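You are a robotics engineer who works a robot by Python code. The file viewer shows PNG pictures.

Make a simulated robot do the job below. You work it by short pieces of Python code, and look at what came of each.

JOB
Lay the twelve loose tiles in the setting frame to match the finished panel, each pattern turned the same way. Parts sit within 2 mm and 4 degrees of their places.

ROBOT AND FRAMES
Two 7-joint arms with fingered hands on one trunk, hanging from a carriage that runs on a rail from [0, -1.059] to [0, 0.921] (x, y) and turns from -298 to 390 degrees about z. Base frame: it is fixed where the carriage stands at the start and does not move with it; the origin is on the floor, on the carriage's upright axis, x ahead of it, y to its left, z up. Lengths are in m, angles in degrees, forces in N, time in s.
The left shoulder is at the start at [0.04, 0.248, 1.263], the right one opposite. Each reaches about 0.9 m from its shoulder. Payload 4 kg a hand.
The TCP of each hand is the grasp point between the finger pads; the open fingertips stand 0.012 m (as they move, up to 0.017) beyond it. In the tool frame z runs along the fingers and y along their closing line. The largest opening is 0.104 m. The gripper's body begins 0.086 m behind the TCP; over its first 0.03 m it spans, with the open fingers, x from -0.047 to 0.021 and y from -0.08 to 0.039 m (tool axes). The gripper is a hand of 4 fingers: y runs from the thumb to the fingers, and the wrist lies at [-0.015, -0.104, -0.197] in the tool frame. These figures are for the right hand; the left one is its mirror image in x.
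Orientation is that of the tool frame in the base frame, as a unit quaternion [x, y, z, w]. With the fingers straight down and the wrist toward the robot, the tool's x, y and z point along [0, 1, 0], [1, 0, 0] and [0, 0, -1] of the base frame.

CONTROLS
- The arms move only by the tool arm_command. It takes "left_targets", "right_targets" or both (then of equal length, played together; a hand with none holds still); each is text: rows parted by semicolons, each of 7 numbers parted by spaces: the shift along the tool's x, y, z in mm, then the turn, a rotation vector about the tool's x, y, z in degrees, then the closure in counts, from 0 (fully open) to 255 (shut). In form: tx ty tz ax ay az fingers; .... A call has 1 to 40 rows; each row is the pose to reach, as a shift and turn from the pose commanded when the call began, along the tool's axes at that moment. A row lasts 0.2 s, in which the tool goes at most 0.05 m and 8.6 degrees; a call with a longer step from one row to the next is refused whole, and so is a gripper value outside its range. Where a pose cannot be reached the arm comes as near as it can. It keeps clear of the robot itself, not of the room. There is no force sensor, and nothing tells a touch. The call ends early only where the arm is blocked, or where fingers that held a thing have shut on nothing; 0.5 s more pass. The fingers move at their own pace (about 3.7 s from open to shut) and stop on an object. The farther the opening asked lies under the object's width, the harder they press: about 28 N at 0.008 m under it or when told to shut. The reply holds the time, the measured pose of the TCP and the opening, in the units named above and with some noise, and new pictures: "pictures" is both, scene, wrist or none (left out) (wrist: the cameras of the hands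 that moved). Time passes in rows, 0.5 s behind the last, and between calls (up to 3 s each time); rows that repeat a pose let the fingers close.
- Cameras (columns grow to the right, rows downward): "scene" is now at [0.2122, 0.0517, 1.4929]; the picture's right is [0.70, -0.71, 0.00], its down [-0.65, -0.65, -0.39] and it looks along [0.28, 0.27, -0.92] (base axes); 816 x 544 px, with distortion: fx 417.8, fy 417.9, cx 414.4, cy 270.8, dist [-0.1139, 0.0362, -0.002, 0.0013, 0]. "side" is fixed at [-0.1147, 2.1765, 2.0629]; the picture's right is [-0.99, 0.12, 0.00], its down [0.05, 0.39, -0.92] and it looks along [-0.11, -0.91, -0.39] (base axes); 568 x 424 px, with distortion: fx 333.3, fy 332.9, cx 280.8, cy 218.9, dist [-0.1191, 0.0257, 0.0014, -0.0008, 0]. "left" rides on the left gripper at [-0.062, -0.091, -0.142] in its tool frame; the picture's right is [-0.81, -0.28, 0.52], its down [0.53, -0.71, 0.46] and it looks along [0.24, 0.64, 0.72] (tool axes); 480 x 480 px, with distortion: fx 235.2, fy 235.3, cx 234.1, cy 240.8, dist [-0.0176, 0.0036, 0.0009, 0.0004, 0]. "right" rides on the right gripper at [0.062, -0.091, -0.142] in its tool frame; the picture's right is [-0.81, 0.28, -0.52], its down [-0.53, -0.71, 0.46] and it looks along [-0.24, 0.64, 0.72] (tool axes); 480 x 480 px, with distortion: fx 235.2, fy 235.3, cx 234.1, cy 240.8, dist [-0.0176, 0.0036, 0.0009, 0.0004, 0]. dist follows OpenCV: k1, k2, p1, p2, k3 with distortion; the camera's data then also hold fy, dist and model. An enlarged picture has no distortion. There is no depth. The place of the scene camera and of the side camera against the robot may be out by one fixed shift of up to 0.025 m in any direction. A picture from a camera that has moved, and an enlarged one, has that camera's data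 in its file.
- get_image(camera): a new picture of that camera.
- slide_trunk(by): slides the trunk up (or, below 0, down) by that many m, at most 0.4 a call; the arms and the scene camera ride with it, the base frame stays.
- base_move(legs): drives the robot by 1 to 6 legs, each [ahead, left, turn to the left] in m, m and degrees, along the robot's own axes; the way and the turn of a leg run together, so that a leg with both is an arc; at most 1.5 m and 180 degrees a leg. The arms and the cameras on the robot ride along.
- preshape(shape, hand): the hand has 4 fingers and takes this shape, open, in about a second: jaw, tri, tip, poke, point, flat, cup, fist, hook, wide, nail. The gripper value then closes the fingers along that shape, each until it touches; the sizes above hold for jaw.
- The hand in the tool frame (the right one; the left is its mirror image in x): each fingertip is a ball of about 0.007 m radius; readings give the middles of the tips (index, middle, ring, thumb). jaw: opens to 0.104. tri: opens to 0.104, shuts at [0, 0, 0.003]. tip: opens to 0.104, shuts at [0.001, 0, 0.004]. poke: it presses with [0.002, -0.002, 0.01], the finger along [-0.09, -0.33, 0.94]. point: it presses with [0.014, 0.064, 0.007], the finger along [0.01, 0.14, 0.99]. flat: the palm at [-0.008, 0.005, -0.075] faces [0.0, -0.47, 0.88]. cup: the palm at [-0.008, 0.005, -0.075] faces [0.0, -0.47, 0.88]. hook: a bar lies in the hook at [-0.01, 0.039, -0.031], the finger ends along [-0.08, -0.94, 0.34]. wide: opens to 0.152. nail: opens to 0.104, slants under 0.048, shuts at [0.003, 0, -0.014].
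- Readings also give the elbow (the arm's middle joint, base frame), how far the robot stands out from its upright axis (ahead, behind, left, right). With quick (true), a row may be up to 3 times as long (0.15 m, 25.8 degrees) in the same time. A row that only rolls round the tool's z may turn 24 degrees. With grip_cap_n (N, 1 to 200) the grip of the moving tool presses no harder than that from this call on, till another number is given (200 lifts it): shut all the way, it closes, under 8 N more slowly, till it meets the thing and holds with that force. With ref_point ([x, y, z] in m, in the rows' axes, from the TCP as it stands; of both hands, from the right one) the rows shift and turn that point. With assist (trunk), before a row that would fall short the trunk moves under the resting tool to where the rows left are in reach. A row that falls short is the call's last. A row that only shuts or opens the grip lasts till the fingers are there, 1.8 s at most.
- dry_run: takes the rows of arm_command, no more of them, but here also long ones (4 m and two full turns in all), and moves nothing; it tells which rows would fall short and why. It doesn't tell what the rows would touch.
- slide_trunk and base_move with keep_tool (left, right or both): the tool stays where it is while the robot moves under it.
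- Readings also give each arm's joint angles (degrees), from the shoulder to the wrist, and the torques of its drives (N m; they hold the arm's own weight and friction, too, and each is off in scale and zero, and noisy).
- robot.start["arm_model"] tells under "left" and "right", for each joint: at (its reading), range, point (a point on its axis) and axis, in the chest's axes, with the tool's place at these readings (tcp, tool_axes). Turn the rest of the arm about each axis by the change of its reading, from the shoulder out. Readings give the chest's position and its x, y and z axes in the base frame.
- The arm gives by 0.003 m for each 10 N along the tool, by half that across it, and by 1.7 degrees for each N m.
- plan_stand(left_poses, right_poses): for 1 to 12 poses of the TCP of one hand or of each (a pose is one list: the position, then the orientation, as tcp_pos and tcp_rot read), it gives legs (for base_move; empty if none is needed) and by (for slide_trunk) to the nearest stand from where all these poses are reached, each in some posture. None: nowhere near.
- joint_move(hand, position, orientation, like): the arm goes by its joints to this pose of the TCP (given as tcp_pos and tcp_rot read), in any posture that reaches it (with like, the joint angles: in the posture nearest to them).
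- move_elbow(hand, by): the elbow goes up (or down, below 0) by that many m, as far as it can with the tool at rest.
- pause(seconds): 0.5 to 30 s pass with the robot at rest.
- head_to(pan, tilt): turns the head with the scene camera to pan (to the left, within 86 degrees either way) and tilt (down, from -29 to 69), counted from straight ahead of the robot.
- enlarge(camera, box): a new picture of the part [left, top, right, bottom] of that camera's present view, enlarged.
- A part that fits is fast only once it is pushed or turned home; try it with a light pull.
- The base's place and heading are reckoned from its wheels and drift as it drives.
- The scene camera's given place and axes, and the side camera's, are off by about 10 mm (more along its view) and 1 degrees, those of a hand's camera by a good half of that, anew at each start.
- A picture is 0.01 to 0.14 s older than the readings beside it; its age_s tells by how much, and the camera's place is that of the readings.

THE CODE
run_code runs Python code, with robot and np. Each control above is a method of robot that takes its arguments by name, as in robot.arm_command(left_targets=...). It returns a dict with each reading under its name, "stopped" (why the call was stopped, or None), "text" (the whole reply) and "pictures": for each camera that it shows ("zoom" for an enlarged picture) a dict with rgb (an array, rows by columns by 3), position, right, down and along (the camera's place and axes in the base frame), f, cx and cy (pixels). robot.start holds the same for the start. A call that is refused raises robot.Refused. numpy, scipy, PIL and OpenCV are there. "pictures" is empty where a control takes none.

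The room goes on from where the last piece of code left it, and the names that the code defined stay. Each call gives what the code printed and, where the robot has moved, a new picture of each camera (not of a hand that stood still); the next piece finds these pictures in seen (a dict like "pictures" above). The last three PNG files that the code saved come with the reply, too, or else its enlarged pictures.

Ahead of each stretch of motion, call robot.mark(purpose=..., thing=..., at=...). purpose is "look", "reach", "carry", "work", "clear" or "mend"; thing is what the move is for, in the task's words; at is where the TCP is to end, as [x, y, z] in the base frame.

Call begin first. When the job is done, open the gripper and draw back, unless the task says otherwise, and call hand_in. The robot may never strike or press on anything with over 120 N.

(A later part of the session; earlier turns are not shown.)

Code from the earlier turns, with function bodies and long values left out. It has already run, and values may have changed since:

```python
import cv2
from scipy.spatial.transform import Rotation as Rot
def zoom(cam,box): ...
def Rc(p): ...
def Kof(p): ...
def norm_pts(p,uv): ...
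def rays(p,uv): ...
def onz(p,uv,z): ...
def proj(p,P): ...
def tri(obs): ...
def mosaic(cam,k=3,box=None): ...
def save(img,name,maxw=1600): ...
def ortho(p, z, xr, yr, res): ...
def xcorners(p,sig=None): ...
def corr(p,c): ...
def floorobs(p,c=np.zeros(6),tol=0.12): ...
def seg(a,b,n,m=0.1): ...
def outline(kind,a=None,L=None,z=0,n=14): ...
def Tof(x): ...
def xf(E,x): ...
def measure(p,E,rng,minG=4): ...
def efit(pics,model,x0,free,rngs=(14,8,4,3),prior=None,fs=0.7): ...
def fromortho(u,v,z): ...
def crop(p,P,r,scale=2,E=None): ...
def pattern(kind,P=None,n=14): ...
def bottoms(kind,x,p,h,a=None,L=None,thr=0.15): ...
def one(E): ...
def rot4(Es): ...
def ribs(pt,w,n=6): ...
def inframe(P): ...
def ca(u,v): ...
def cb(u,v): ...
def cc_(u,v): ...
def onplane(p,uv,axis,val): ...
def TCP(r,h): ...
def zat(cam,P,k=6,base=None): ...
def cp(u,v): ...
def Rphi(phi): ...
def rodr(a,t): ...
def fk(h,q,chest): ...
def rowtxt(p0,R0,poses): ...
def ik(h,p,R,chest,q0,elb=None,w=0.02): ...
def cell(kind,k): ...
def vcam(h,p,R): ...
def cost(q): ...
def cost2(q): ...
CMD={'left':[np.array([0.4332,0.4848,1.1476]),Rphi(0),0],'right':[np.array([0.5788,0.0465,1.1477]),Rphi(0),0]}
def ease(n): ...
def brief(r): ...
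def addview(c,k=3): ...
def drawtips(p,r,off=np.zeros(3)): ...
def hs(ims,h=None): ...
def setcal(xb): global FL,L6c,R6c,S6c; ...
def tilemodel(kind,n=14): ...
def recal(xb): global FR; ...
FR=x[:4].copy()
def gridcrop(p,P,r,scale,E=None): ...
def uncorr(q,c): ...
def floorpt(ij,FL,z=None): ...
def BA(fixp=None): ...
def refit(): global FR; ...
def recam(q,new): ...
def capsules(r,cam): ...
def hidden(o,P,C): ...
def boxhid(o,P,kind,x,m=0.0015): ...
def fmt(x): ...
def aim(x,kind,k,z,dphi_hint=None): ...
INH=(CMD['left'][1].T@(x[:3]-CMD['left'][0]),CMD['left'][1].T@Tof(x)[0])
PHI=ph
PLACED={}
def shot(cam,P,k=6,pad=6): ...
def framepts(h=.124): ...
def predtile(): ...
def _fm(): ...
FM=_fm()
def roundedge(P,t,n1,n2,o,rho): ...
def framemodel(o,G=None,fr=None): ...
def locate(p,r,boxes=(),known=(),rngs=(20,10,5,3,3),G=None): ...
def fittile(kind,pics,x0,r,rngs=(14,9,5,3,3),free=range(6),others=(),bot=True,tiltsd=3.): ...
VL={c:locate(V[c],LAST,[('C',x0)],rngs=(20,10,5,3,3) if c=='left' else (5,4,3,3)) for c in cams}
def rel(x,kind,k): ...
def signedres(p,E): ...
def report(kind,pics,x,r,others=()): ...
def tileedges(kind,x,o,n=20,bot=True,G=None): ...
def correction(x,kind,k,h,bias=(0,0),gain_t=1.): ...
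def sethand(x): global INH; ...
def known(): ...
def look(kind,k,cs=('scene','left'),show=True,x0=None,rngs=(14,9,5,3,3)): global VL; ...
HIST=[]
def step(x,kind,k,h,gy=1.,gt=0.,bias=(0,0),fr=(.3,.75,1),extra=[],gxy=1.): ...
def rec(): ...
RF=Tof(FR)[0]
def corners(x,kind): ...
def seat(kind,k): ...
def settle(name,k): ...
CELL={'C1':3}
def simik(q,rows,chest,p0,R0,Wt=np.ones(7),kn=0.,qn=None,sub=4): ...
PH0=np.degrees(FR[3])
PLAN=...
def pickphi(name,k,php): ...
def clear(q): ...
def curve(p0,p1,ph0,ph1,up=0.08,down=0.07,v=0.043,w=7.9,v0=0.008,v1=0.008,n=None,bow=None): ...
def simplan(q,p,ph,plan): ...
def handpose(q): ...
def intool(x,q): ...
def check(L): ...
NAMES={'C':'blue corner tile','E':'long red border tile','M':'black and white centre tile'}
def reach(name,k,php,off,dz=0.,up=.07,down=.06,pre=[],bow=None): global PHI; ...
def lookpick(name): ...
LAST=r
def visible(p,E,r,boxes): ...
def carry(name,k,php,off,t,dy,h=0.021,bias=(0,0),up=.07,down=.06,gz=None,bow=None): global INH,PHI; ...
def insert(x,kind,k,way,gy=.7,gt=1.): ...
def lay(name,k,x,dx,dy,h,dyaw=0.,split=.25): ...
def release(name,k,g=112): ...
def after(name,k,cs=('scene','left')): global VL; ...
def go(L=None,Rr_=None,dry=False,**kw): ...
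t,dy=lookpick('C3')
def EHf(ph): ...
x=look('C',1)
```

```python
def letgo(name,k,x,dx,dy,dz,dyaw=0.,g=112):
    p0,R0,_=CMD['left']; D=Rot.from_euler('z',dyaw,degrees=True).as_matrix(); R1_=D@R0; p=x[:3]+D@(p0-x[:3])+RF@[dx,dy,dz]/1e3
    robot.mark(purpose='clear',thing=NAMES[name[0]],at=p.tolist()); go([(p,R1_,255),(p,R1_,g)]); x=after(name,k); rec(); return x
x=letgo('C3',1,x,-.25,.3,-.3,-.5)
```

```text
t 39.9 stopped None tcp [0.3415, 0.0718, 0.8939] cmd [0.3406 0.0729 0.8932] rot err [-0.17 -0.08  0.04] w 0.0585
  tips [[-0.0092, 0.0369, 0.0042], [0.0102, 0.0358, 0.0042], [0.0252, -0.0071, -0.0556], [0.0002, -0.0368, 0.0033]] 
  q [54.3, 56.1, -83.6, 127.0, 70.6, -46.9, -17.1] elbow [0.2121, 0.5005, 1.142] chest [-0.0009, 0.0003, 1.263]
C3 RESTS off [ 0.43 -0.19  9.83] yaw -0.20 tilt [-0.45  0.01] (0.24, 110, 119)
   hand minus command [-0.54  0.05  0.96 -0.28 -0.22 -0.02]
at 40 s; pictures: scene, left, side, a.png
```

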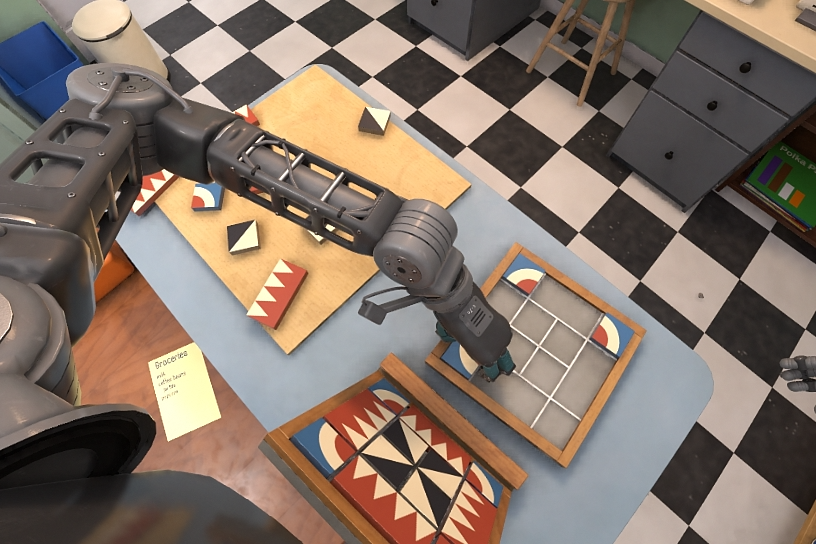

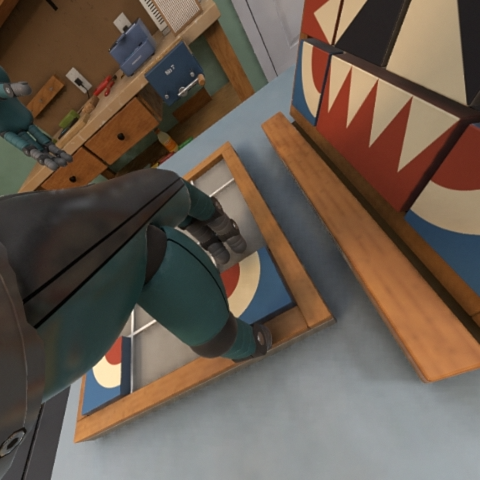

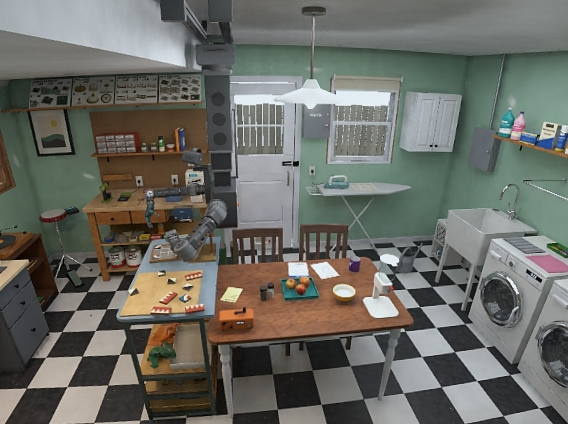

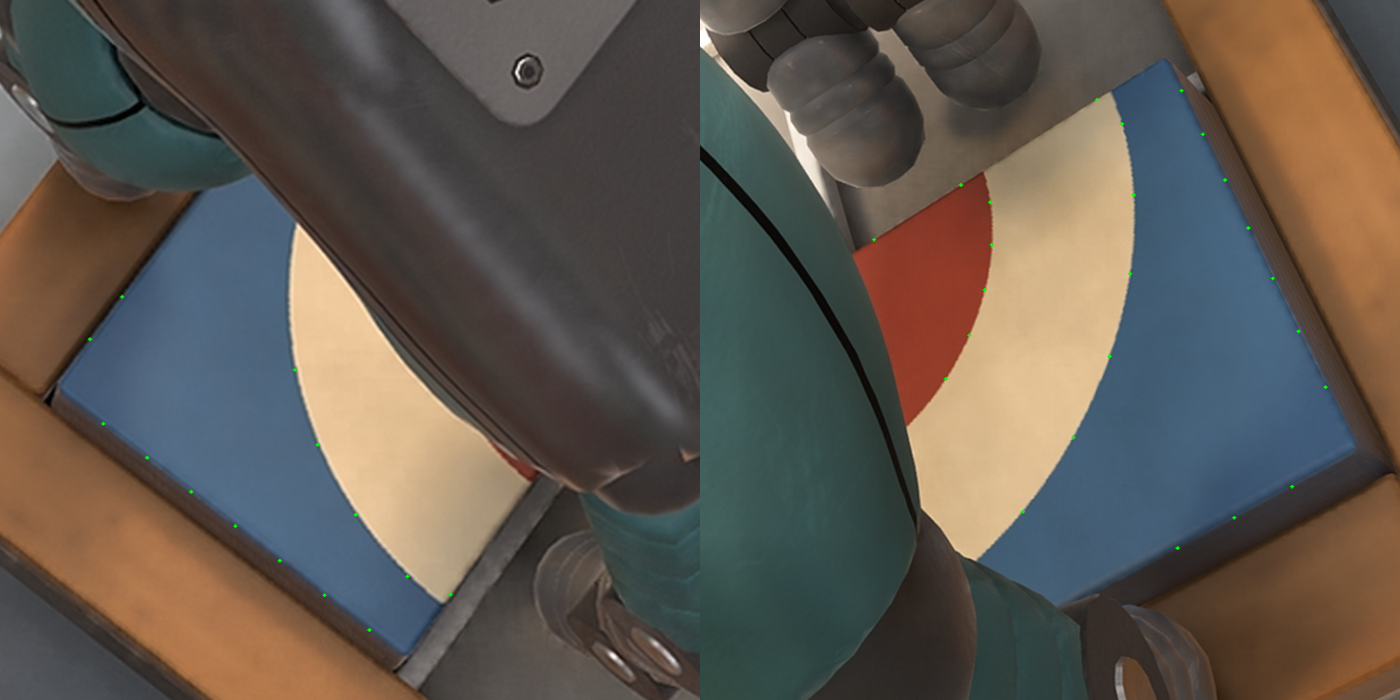

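```python
PLAN[2]=('C4',2,PH0-180,0)
simplan(np.array(LAST['left_joint angles']),CMD['left'][0],PHI,PLAN[2:])
```

```text
C4 pick    -43 18 bow 0.06 [  67.  119. -108.  103.  144.  -43.  -98.] elb [-0.08  0.55  1.31] pan 0.079 tab 0.052 aer 0.075 r 0.31 lim 12 j 4
C4 place  -174 22 bow 0.00 [  67.    3.  -90.   77.  105.  -91. -101.] elb [0.34 0.24 1.14] pan 0.055 tab 0.060 aer 0.077 r 0.10 lim 13 j 4
E3 pick    -80 24 bow 0.00 [  61.  107. -106.   74.  146.  -77. -138.] elb [-0.02  0.57  1.29] pan 0.036 tab 0.052 aer 0.076 r 0.10 lim 14 j 4
E3 place   -84 21 bow 0.00 [ 58.  51. -82. 113.  82. -49. -29.] elb [0.24 0.48 1.15] pan 0.123 tab 0.060 aer 0.076 r 0.29 lim 15 j 4
E2 pick    -29 17 bow 0.00 [  63.  109. -100.  103.  136.  -29.  -71.] elb [-0.03  0.56  1.29] pan 0.142 tab 0.052 aer 0.130 r 0.29 lim 16 j 4
E2 place     6 20 bow 0.13 [  42.   23.  -84.  125.    8. -107.   92.] elb [0.25 0.34 1.03] pan 0.039 tab 0.060 aer 0.135 r 0.25 lim 7 j 6
M1 pick     31 18 bow 0.04 [ 40.  73. -59.  97.  39. -57.  69.] elb [0.13 0.55 1.18] pan 0.043 tab 0.052 aer 0.156 r 0.25 lim 6 j 6
M1 place     6 16 bow 0.00 [ 46.  28. -76. 116.  15. -94.  82.] elb [0.26 0.38 1.06] pan 0.103 tab 0.060 aer 0.157 r 0.21 lim 19 j 6
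M3 pick     -0 14 bow 0.02 [ 33. 104. -77. 137.  14. -33.  81.] elb [0.02 0.57 1.31] pan 0.107 tab 0.052 aer 0.154 r 0.21 lim 2 j 4
M3 place   -84 16 bow 0.02 [ 47.  32. -71. 110.  65. -60. -17.] elb [0.26 0.4  1.07] pan 0.116 tab 0.060 aer 0.147 r 0.19 lim 2 j 4
E4 pick    -70 16 bow 0.03 [ 38. 115. -91. 138. 124. -23. -89.] elb [-0.03  0.56  1.35] pan 0.073 tab 0.052 aer 0.153 r 0.19 lim 1 j 4
E4 place     6 17 bow 0.05 [ 37.  16. -61. 103.   6. -92.  67.] elb [0.25 0.31 1.02] pan 0.078 tab 0.060 aer 0.128 r 0.16 lim 0 j 4
E1 pick    -99 22 bow 0.00 [  39.   70.  -44.   37.  108. -103. -137.] elb [0.14 0.55 1.17] pan 0.079 tab 0.052 aer 0.132 r 0.16 lim 12 j 6
E1 place   -84 23 bow 0.00 [ 46.  20. -65.  97.  62. -65. -22.] elb [0.27 0.33 1.05] pan 0.095 tab 0.060 aer 0.144 r 0.13 lim 12 j 6
M2 pick    -72 14 bow 0.00 [ 23.  75. -44. 112.  99. -50. -53.] elb [0.1  0.56 1.18] pan 0.096 tab 0.052 aer 0.138 r 0.13 lim 26 j 4
M2 place   -84 12 bow 0.00 [ 37.  39. -60. 115.  66. -64. -24.] elb [0.22 0.43 1.06] pan 0.122 tab 0.060 aer 0.140 r 0.24 lim 22 j 4
M4 pick    -31 17 bow 0.09 [  55.  123. -105.  128.  135.  -16.  -78.] elb [-0.09  0.54  1.34] pan 0.126 tab 0.052 aer 0.120 r 0.24 lim 11 j 4
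M4 place   -84 19 bow 0.09 [ 36.  22. -52. 100.  61. -72. -31.] elb [0.24 0.35 1.03] pan 0.095 tab 0.060 aer 0.107 r 0.18 lim 11 j 4
at 40 s; pictures: none, as the robot has not moved
```

```python
EH=EHf(pickphi('C4',2,PH0-180))
r=reach('C4',2,PH0-180,0)
t,dy=lookpick('C4')
```

```text
18 rows; every row is in reach | panel 0.080 table 0.051 aerial 0.077 right 0.31 lim 12 [  66.  118. -108.  103.  144.  -43.  -98.]
t 43.9 stopped None tcp [0.2318, 0.5783, 0.8836] cmd [0.2317 0.5776 0.8845] rot err [ 0.11  0.05 -0.22] w 0.0655
  tips [[-0.0087, 0.0393, 0.0037], [0.008, 0.0406, 0.0039], [0.0252, -0.0071, -0.0556], [-0.0007, -0.0414, 0.0027]] 
  q [68.0, 118.4, -108.8, 103.3, 142.9, -43.2, -97.3] elbow [-0.0854, 0.5489, 1.3019] chest [0.0001, 0.0004, 1.2641]
left [232.06 579.41 880.37] yaw -43.23 tilt [0. 0.] (0.13, 74, 74) 
scene [231.47 579.46 880.95] yaw -43.21 tilt [0. 0.] (0.18, 103, 103) 
in tool [ 1.48 -0.5   1.55] yaw 0.34 implied hand-cmd [-1.14 -0.58 -1.95]
at 44 s; pictures: scene, left, side, a.png
```

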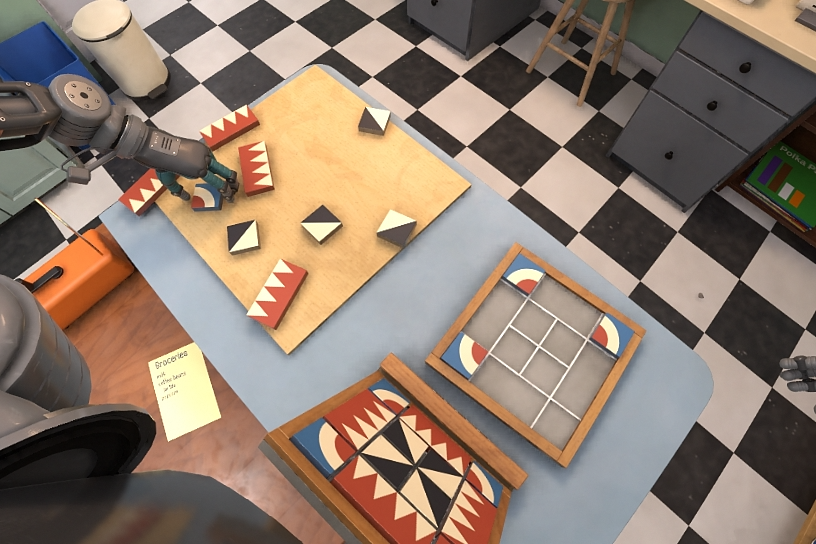

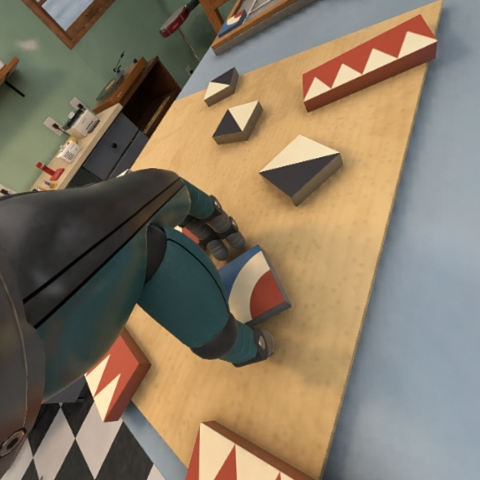

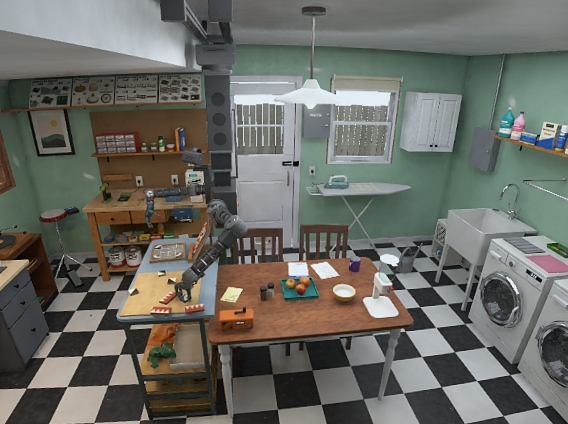

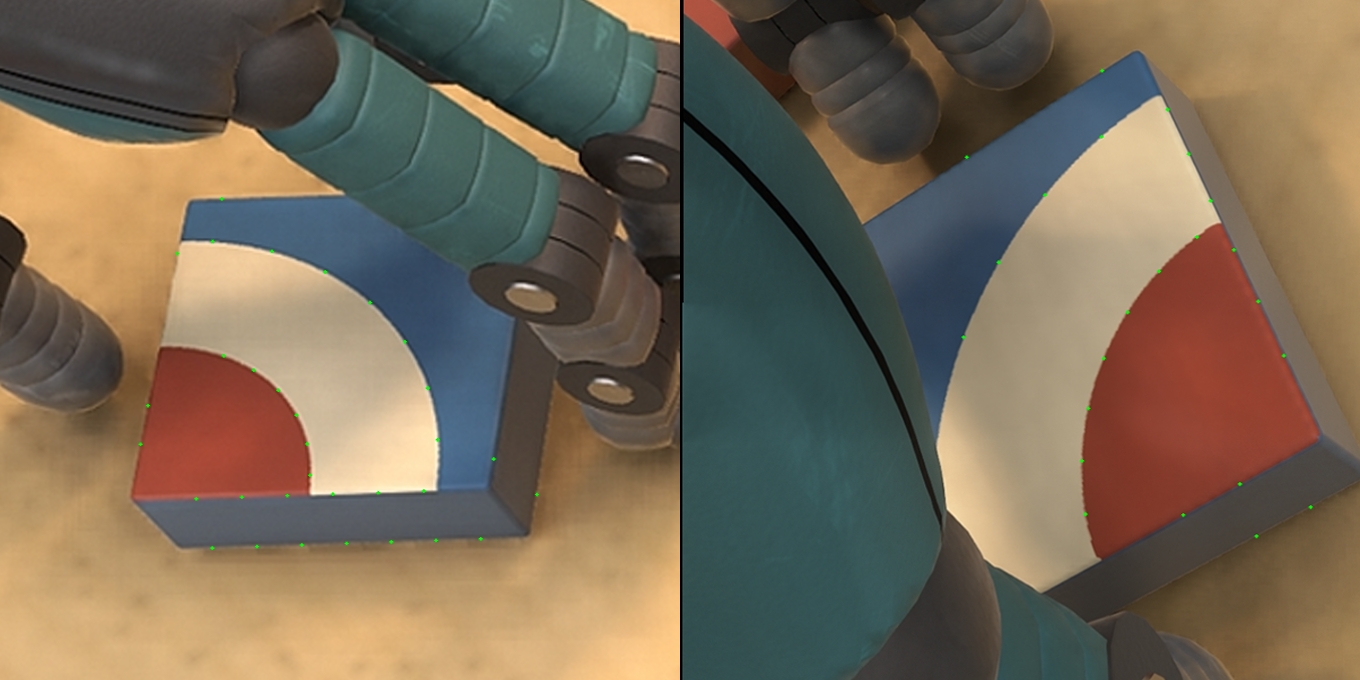

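```python
TILT=np.radians([0.6,-0.3,0]); EH=EHf(PH0-180)+[0,0,-.0005]
r=carry('C4',2,PH0-180,0,t,dy,h=.0228,bias=(.0012,.0012),gz=.0045,bow=.03)
x=look('C',2,cs=('scene','left','right')); rec(); print(corners(x,'C'),intool(x,VL['left'])*1000)
```

```text
t 45.6 stopped None tcp [0.2335, 0.5804, 0.886] cmd [0.233  0.5784 0.8874] rot err [ 0.21  0.09 -0.01] w 0.0462
  tips [[-0.0077, 0.0307, 0.0037], [0.0089, 0.0306, 0.0031], [0.0248, -0.006, -0.0599], [-0.0001, -0.0303, 0.0038]] 
  q [67.9, 118.5, -108.2, 103.1, 142.8, -43.6, -96.9] elbow [-0.0855, 0.5482, 1.3057] chest [0.0001, 0.0003, 1.2641]
gripped [231.73 578.59 880.27] yaw -43.30 tilt [-0.07  0.05] (0.14, 83, 83) in tool [-0.77  0.26  4.35]
22 rows; every row is in reach | panel 0.061 table 0.062 aerial 0.079 right 0.09 lim 18 [  69.    3.  -90.   77.  107.  -90. -101.]
t 50.5 stopped None tcp [0.3555, -0.091, 0.904] cmd [ 0.3566 -0.0906  0.9038] rot err [-0.16  0.06  0.19] w 0.045
  tips [[-0.0077, 0.0307, 0.0037], [0.0089, 0.0302, 0.004], [0.0247, -0.0049, -0.0657], [-0.0001, -0.0303, 0.0038]] 
  q [68.8, 3.3, -89.7, 77.1, 106.6, -90.7, -100.7] elbow [0.3437, 0.2394, 1.1434] chest [0.0008, -0.0001, 1.2634]
   scene rot [-0.02  0.04 -0.02] shift [-1.24  0.04  0.68] med 0.21 in 147/157
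   left rot [-0.14 -0.07  1.17] shift [-1.03  4.41 -0.41] med 1.40 in 52/100
   right rot [0.08 0.11 0.04] shift [-1.08 -0.49  0.55] med 0.35 in 259/287
   scene off [ 1.29 -0.38 23.97] yaw 0.43 tilt [-1.9   1.56] (0.23, 61, 62)
   left off [ 6.94 10.41 41.34] yaw -3.27 tilt [ 4.91 -7.29] (0.67, 41, 63)
   right off [ 1.42 -0.67 23.34] yaw 0.34 tilt [-2.13  1.96] (0.33, 81, 87)
TILE off [ 1.35 -0.52 23.29] yaw 0.24 tilt [-1.54  1.71] (0.43, 142, 165) in tool [-2.97 -2.81  3.99]
   hand minus command [-2.81  3.47  0.37 -0.86 -0.56 -0.53]
[[-55.2, -56.81, 7.88], [-54.97, -106.79, 9.22], [-105.18, -57.01, 9.38], [-104.94, -106.99, 10.72]] [ 0.918  -4.1165  4.2431]
at 50 s; pictures: scene, left, side, a.png
```

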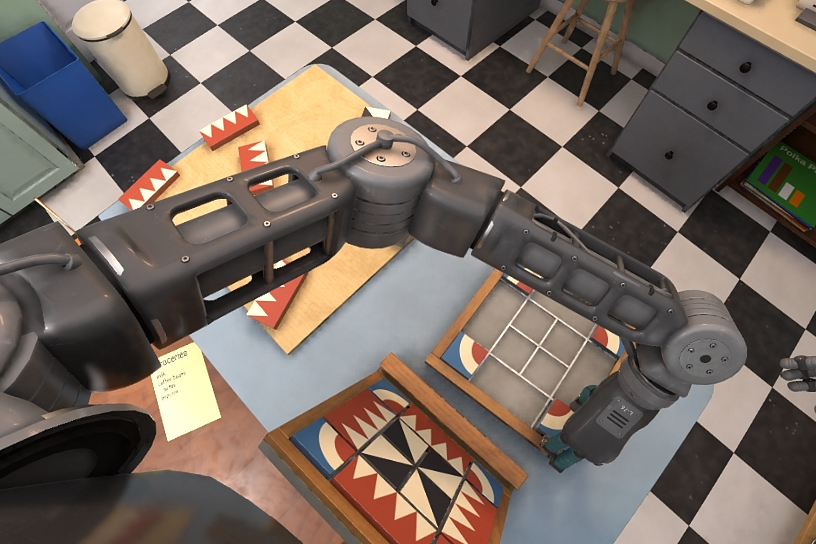

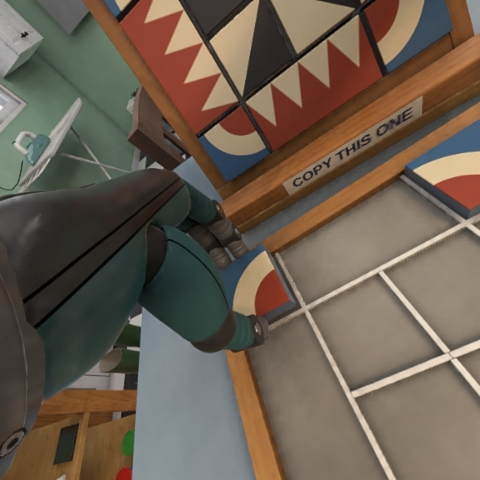

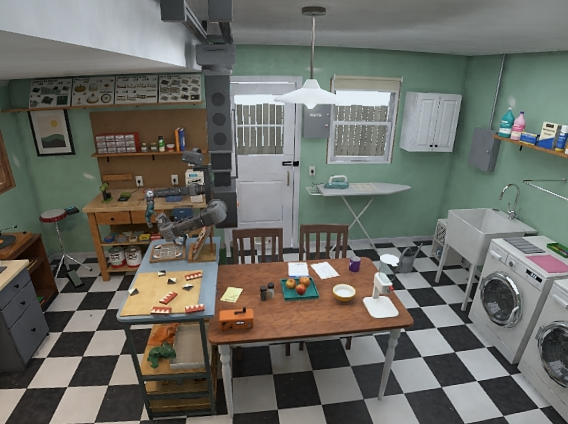

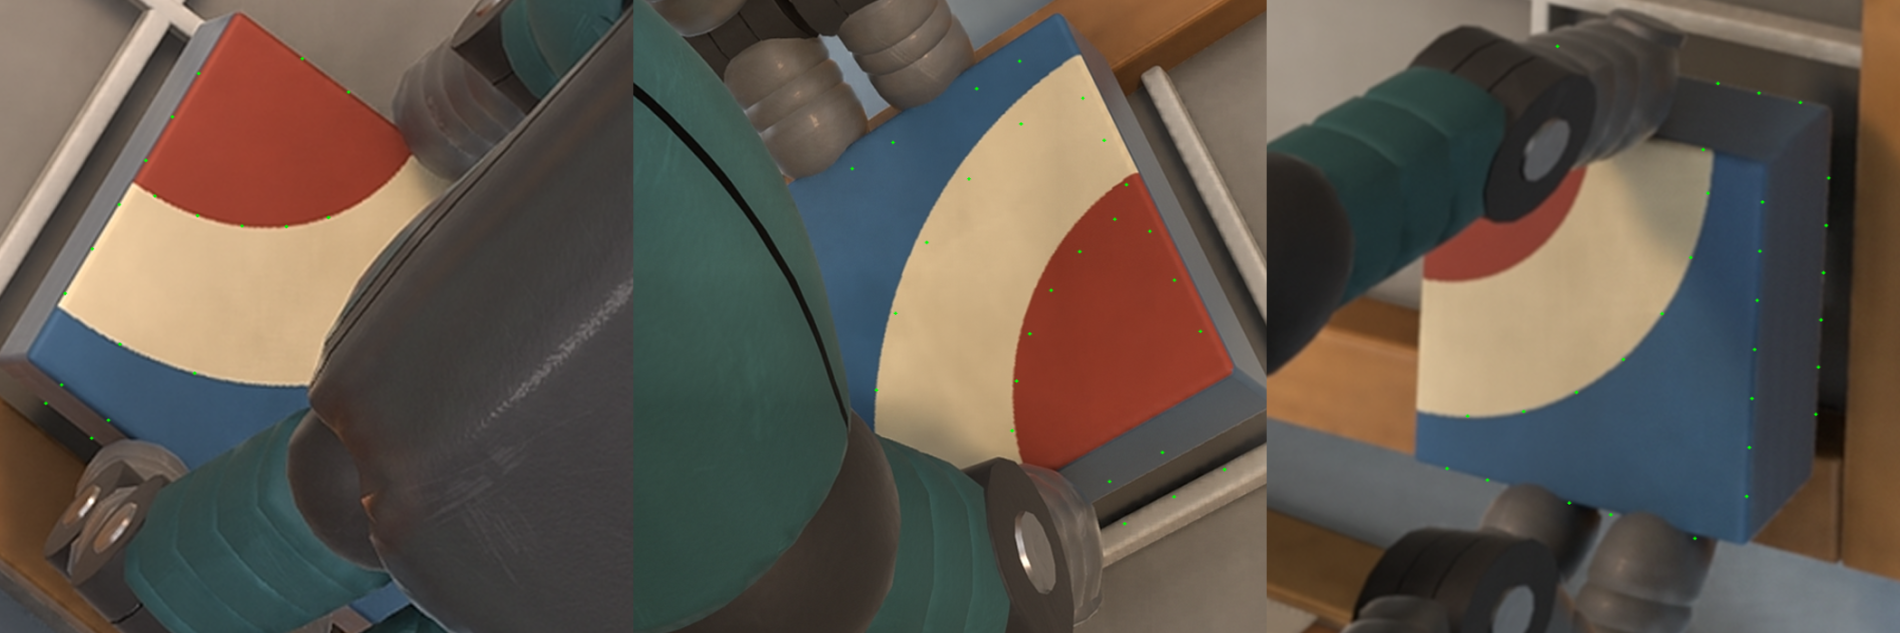

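```python
def locL(p,boxes):
    best=None; b=EHf(PHI)
    for d in ([0,0,0],[.0015,0,0],[-.0015,0,0],[0,.0015,0],[0,-.0015,0]):
        q=dict(p); q['position']=p['position']+b+d; q=locate(q,LAST,boxes,known(),rngs=(14,9,5,3,3)); a,n=map(int,q['_q'].split()[-1].split('/'))
        if best is None or a>best[0]: best=(a,q)
        if a>.88*n: break
    return best[1]
def views(cs,boxes):
    return {c:(locL(shot(c,framepts()),boxes) if c=='left' else locate(shot(c,framepts()),LAST,boxes,known(),rngs=(7,5,3,3))) for c in cs}
def show(kind,x,Es,cs): save(hs([crop(VL[c],x[:3],(rr:=(300 if c=='left' else 170)*(1.5 if kind=='E' else 1)),350/rr,E[::3]) for c,E in zip(cs,Es)]),'a.png',1900)
def look(kind,k,cs=('scene','left','right'),x0=None,rngs=(14,9,5,3,3)):
    global VL
    if x0 is None: x0=predtile(); x0[:3]+=EH*(not HANDSET)
    VL=views(cs,[(kind,x0)])
    for c in cs: print('  ',VL[c]['_q'])
    bot=x0[2]-FR[2]>.0185
    x,q,Es=fittile(kind,[VL[c] for c in cs],x0,LAST,others=known(),rngs=rngs,bot=bot)
    for c,E in zip(cs,Es):
        if E[:,6].sum()>25: x1,q1,_=fittile(kind,[VL[c]],x,LAST,rngs=(4,3,3),others=known(),bot=bot,free=range(6) if c=='left' else [0,1,3]); print('  ',c,rel(x1,kind,k),q1)
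    print('TILE',rel(x,kind,k),q,'in tool',(intool(x,VL['left'])*1000).round(2),'\n  ',corners(x,kind)); rec(); show(kind,x,Es,cs)
    return x
def after(name,k,cs=('scene','left','right')):
    global VL,HANDSET
    kind=name[0]; x0=seat(kind,k); PLACED.pop(name,None); VL=views(cs,[(kind,x0)]); HANDSET=False
    x,q,Es=fittile(kind,[VL[c] for c in cs],x0,LAST,bot=False,others=known(),rngs=(12,8,5,3,3)); print(name,'RESTS',rel(x,kind,k),q); show(kind,x0,Es,cs)
    PLACED[name]=x; CELL[name]=k; return x
def sethand(x):
    global INH,HANDSET
    INH=(CMD['left'][1].T@(x[:3]-CMD['left'][0]),CMD['left'][1].T@Tof(x)[0]); HANDSET=True
HANDSET=False; HIST.pop()
x=look('C',2,x0=x)
```

```text
scene rot [-0.02  0.04 -0.01] shift [-1.25  0.    0.69] med 0.19 in 148/158
   left rot [-0.   -0.    0.05] shift [ 0.48 -1.32 -0.29] med 0.45 in 117/121
   right rot [0.08 0.12 0.04] shift [-1.1  -0.5   0.63] med 0.36 in 262/290
   scene off [ 1.38 -0.47 23.01] yaw 0.39 tilt [-0.31  1.44] (0.29, 63, 63)
   left off [ 1.45 -0.21 23.27] yaw 0.22 tilt [-0.    1.25] (0.14, 89, 89)
   right off [ 1.17 -0.33 23.01] yaw 0.11 tilt [-0.31  1.44] (0.29, 73, 90)
TILE off [ 1.28 -0.32 23.01] yaw 0.20 tilt [-0.31  1.44] (0.31, 205, 231) in tool [-0.68 -0.08  4.88] 
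   [[-55.17, -56.31, 8.25], [-54.99, -106.31, 8.52], [-105.15, -56.49, 9.51], [-104.98, -106.49, 9.78]]
   hand minus command [ 1.32  2.4   0.74 -0.1  -0.11  0.17]
at 50 s; pictures: a.png
```

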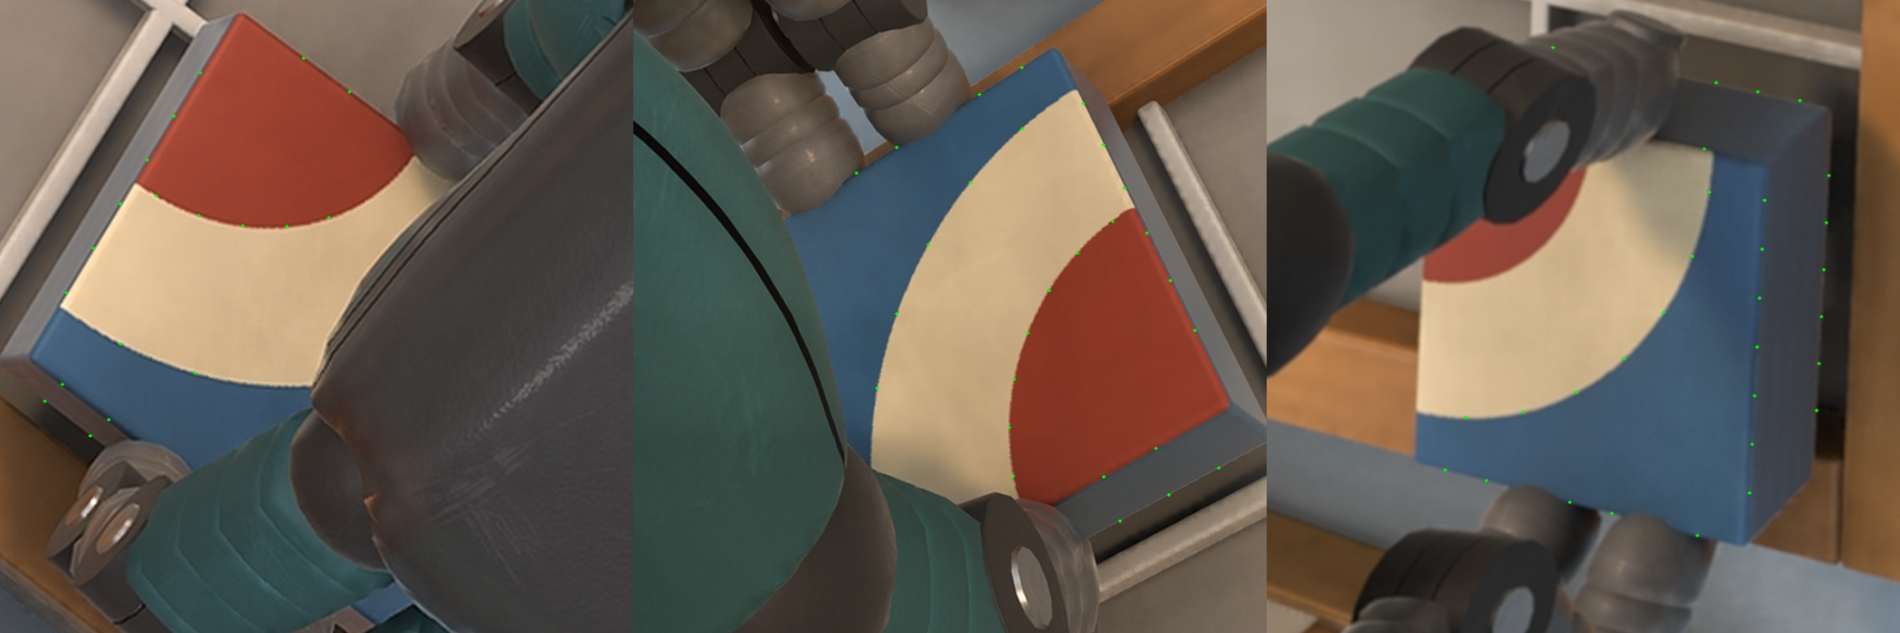

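```python
r=insert(x,'C',2,[(.9,.8,19.8),(.7,.8,16.8),(0,.1,14.7)],gy=0,gt=.7)
x=look('C',2)
```

```text
t 51.4 stopped None tcp [0.3545, -0.0915, 0.8941] cmd [ 0.3552 -0.0904  0.8955] rot err [-0.18 -0.16 -0.37] w 0.0446
  tips [[-0.0097, 0.0302, 0.0034], [0.0089, 0.0302, 0.004], [0.025, -0.0035, -0.066], [-0.0001, -0.0303, 0.0038]] 
  q [68.3, 3.1, -90.5, 77.3, 105.2, -90.0, -100.9] elbow [0.344, 0.2336, 1.1415] chest [0.0007, -0.0001, 1.2634]
   scene rot [-0.02  0.04 -0.01] shift [-1.22 -0.03  0.7 ] med 0.21 in 136/146
   left rot [-0.53 -1.02  0.26] shift [ 0.63  2.42 -0.75] med 0.86 in 69/101
   right rot [0.06 0.11 0.05] shift [-1.01 -0.48  0.44] med 0.33 in 244/272
   scene off [-0.13  0.45 13.78] yaw -0.23 tilt [-0.8  -0.24] (0.29, 63, 65)
   left off [ 0.79  1.61 15.56] yaw 0.54 tilt [-1.78 -1.17] (0.18, 79, 81)
   right off [-0.1   0.59 13.78] yaw -0.04 tilt [-0.8  -0.24] (0.2, 52, 58)
TILE off [-0.13  0.58 13.78] yaw -0.11 tilt [-0.8  -0.24] (0.54, 156, 192) in tool [-0.11  0.66  6.02] 
   [[-56.02, -55.66, -0.46], [-56.11, -105.66, 0.24], [-106.02, -55.57, -0.67], [-106.11, -105.57, 0.03]]
   hand minus command [ 1.77  3.61  1.01 -1.01 -0.33  0.27]
at 51 s; pictures: scene, left, side, a.png
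```

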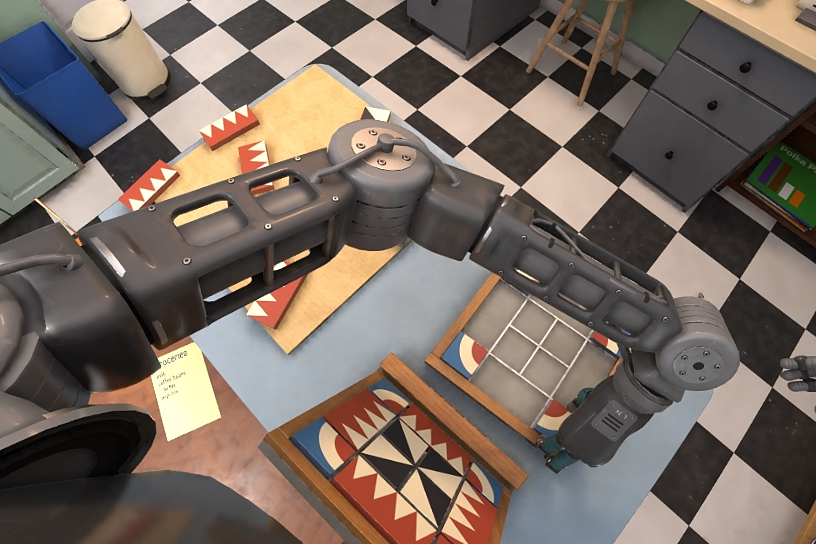

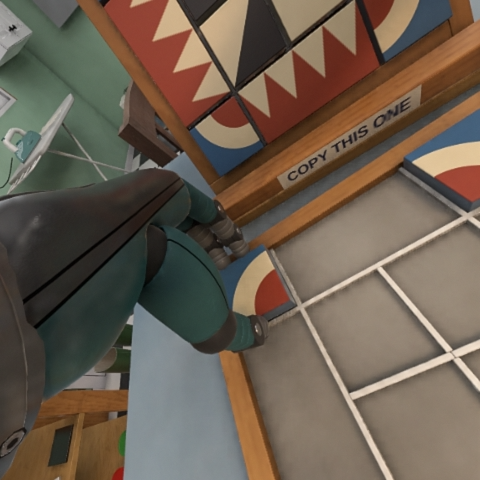

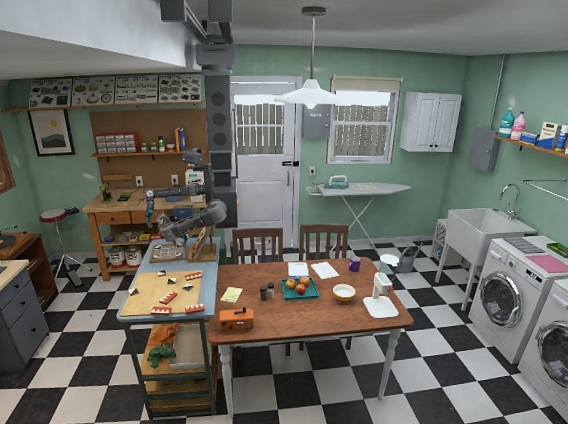

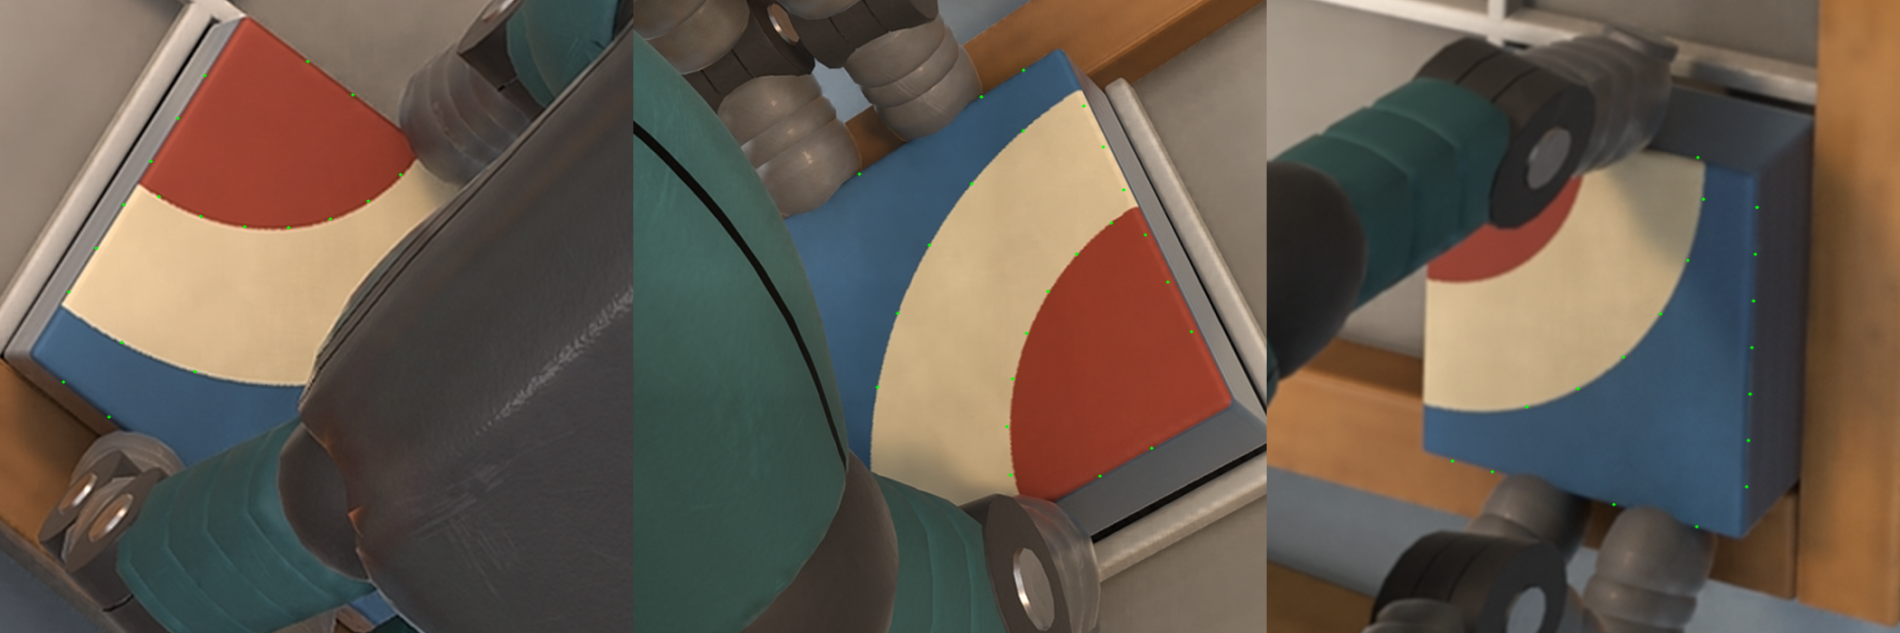

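```python
def locL(p,boxes):
    q=dict(p); q['position']=p['position']+EHf(PHI)
    E=framemodel(q['position']); v=visible(q,E,LAST,list(boxes)+known()); pol=(FM[:,3]*(FM[:,1]==0))[v]; E=E[v]
    for k2,x2 in known():
        E2=tileedges(k2,x2,q['position'],10,False); E2=E2[visible(q,E2,LAST,list(boxes))]; E=np.vstack([E,E2]); pol=np.r_[pol,np.zeros(len(E2))]
    im=cv2.GaussianBlur(p['rgb'].astype(np.float32),(0,0),2.5); gx=cv2.Sobel(im,-1,1,0)/8; gy=cv2.Sobel(im,-1,0,1)/8
    uv=proj(q,E[:,:3]); t=proj(q,E[:,:3]+1e-4*E[:,3:6])-uv; t/=np.linalg.norm(t,axis=1,keepdims=True); n=np.c_[-t[:,1],t[:,0]]
    ex=np.cross(E[:,3:6],[0,0,1.]); pol=-pol*np.sign(((proj(q,E[:,:3]+1e-4*ex)-uv)*n).sum(1))
    g=np.arange(-.0032,.00321,.0004); D=np.array(np.meshgrid(g,g,g)).reshape(3,-1).T
    U=proj(q,(E[None,:,:3]-D[:,None]).reshape(-1,3)).reshape(len(D),len(E),2).astype(np.float32)
    G=cv2.remap(gx,U[...,0],U[...,1],cv2.INTER_LINEAR)*n[None,:,:1]+cv2.remap(gy,U[...,0],U[...,1],cv2.INTER_LINEAR)*n[None,:,1:]
    sc=np.where(pol!=0,np.maximum(G.sum(2)*pol,0)/1.7,np.linalg.norm(G,axis=2)); sc=np.sqrt(np.minimum(sc,40)).sum(1)
    q['position']=q['position']+D[sc.argmax()]
    return locate(q,LAST,boxes,known(),rngs=(6,4,3,3))
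HIST.pop(); x=look('C',2,x0=x)
```

```text
scene rot [-0.02  0.03 -0.01] shift [-1.22 -0.05  0.7 ] med 0.21 in 136/146
   left rot [ 0.07 -0.06  0.07] shift [ 0.14  0.33 -0.13] med 0.37 in 105/110
   right rot [0.07 0.11 0.04] shift [-1.   -0.49  0.49] med 0.33 in 250/277
   scene off [-0.15  0.47 13.89] yaw -0.17 tilt [-0.9  -0.81] (0.25, 64, 64)
   left off [ 0.28  0.86 14.69] yaw 0.08 tilt [-1.01 -1.28] (0.21, 78, 79)
   right off [-0.2   0.59 13.89] yaw -0.34 tilt [-0.9  -0.81] (0.27, 52, 59)
TILE off [-0.22  0.62 13.89] yaw -0.27 tilt [-0.9  -0.81] (0.28, 183, 193) in tool [-0.93  0.1   4.8 ] 
   [[-55.91, -55.72, -0.15], [-56.15, -105.71, 0.63], [-105.9, -55.49, -0.85], [-106.14, -105.48, -0.08]]
   hand minus command [ 1.22  2.65 -0.11 -0.05 -0.2  -0.32]
at 51 s; pictures: a.png
```

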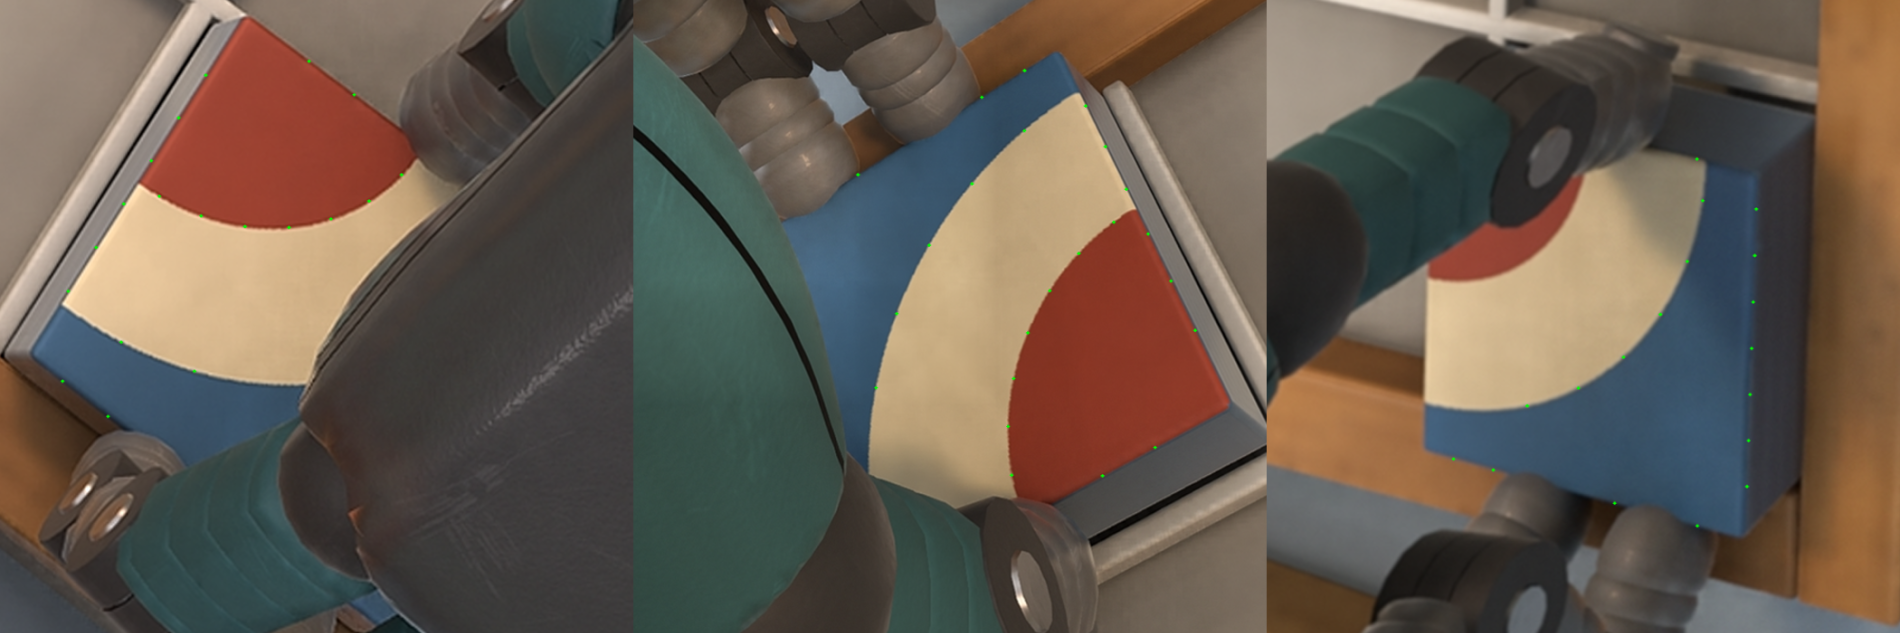

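```python
x=letgo('C4',2,x,0,-.5,-1.4)
```

```text
t 52.9 stopped None tcp [0.3537, -0.0911, 0.895] cmd [ 0.3552 -0.0909  0.8941] rot err [-0.02 -0.16 -0.37] w 0.0599
  tips [[-0.0081, 0.0369, 0.004], [0.0081, 0.0383, 0.0034], [0.0252, -0.007, -0.0557], [0.0, -0.0373, 0.0028]] 
  q [68.2, 3.1, -90.6, 77.2, 105.1, -90.0, -101.0] elbow [0.3374, 0.2338, 1.142] chest [0.0008, -0.0001, 1.2634]
C4 RESTS off [ 0.17  0.31 10.18] yaw -0.35 tilt [-0.18 -0.14] (0.27, 196, 209)
   hand minus command [ 1.21  3.04  0.58 -0.09 -0.16 -0.28]
at 53 s; pictures: scene, left, side, a.png
```

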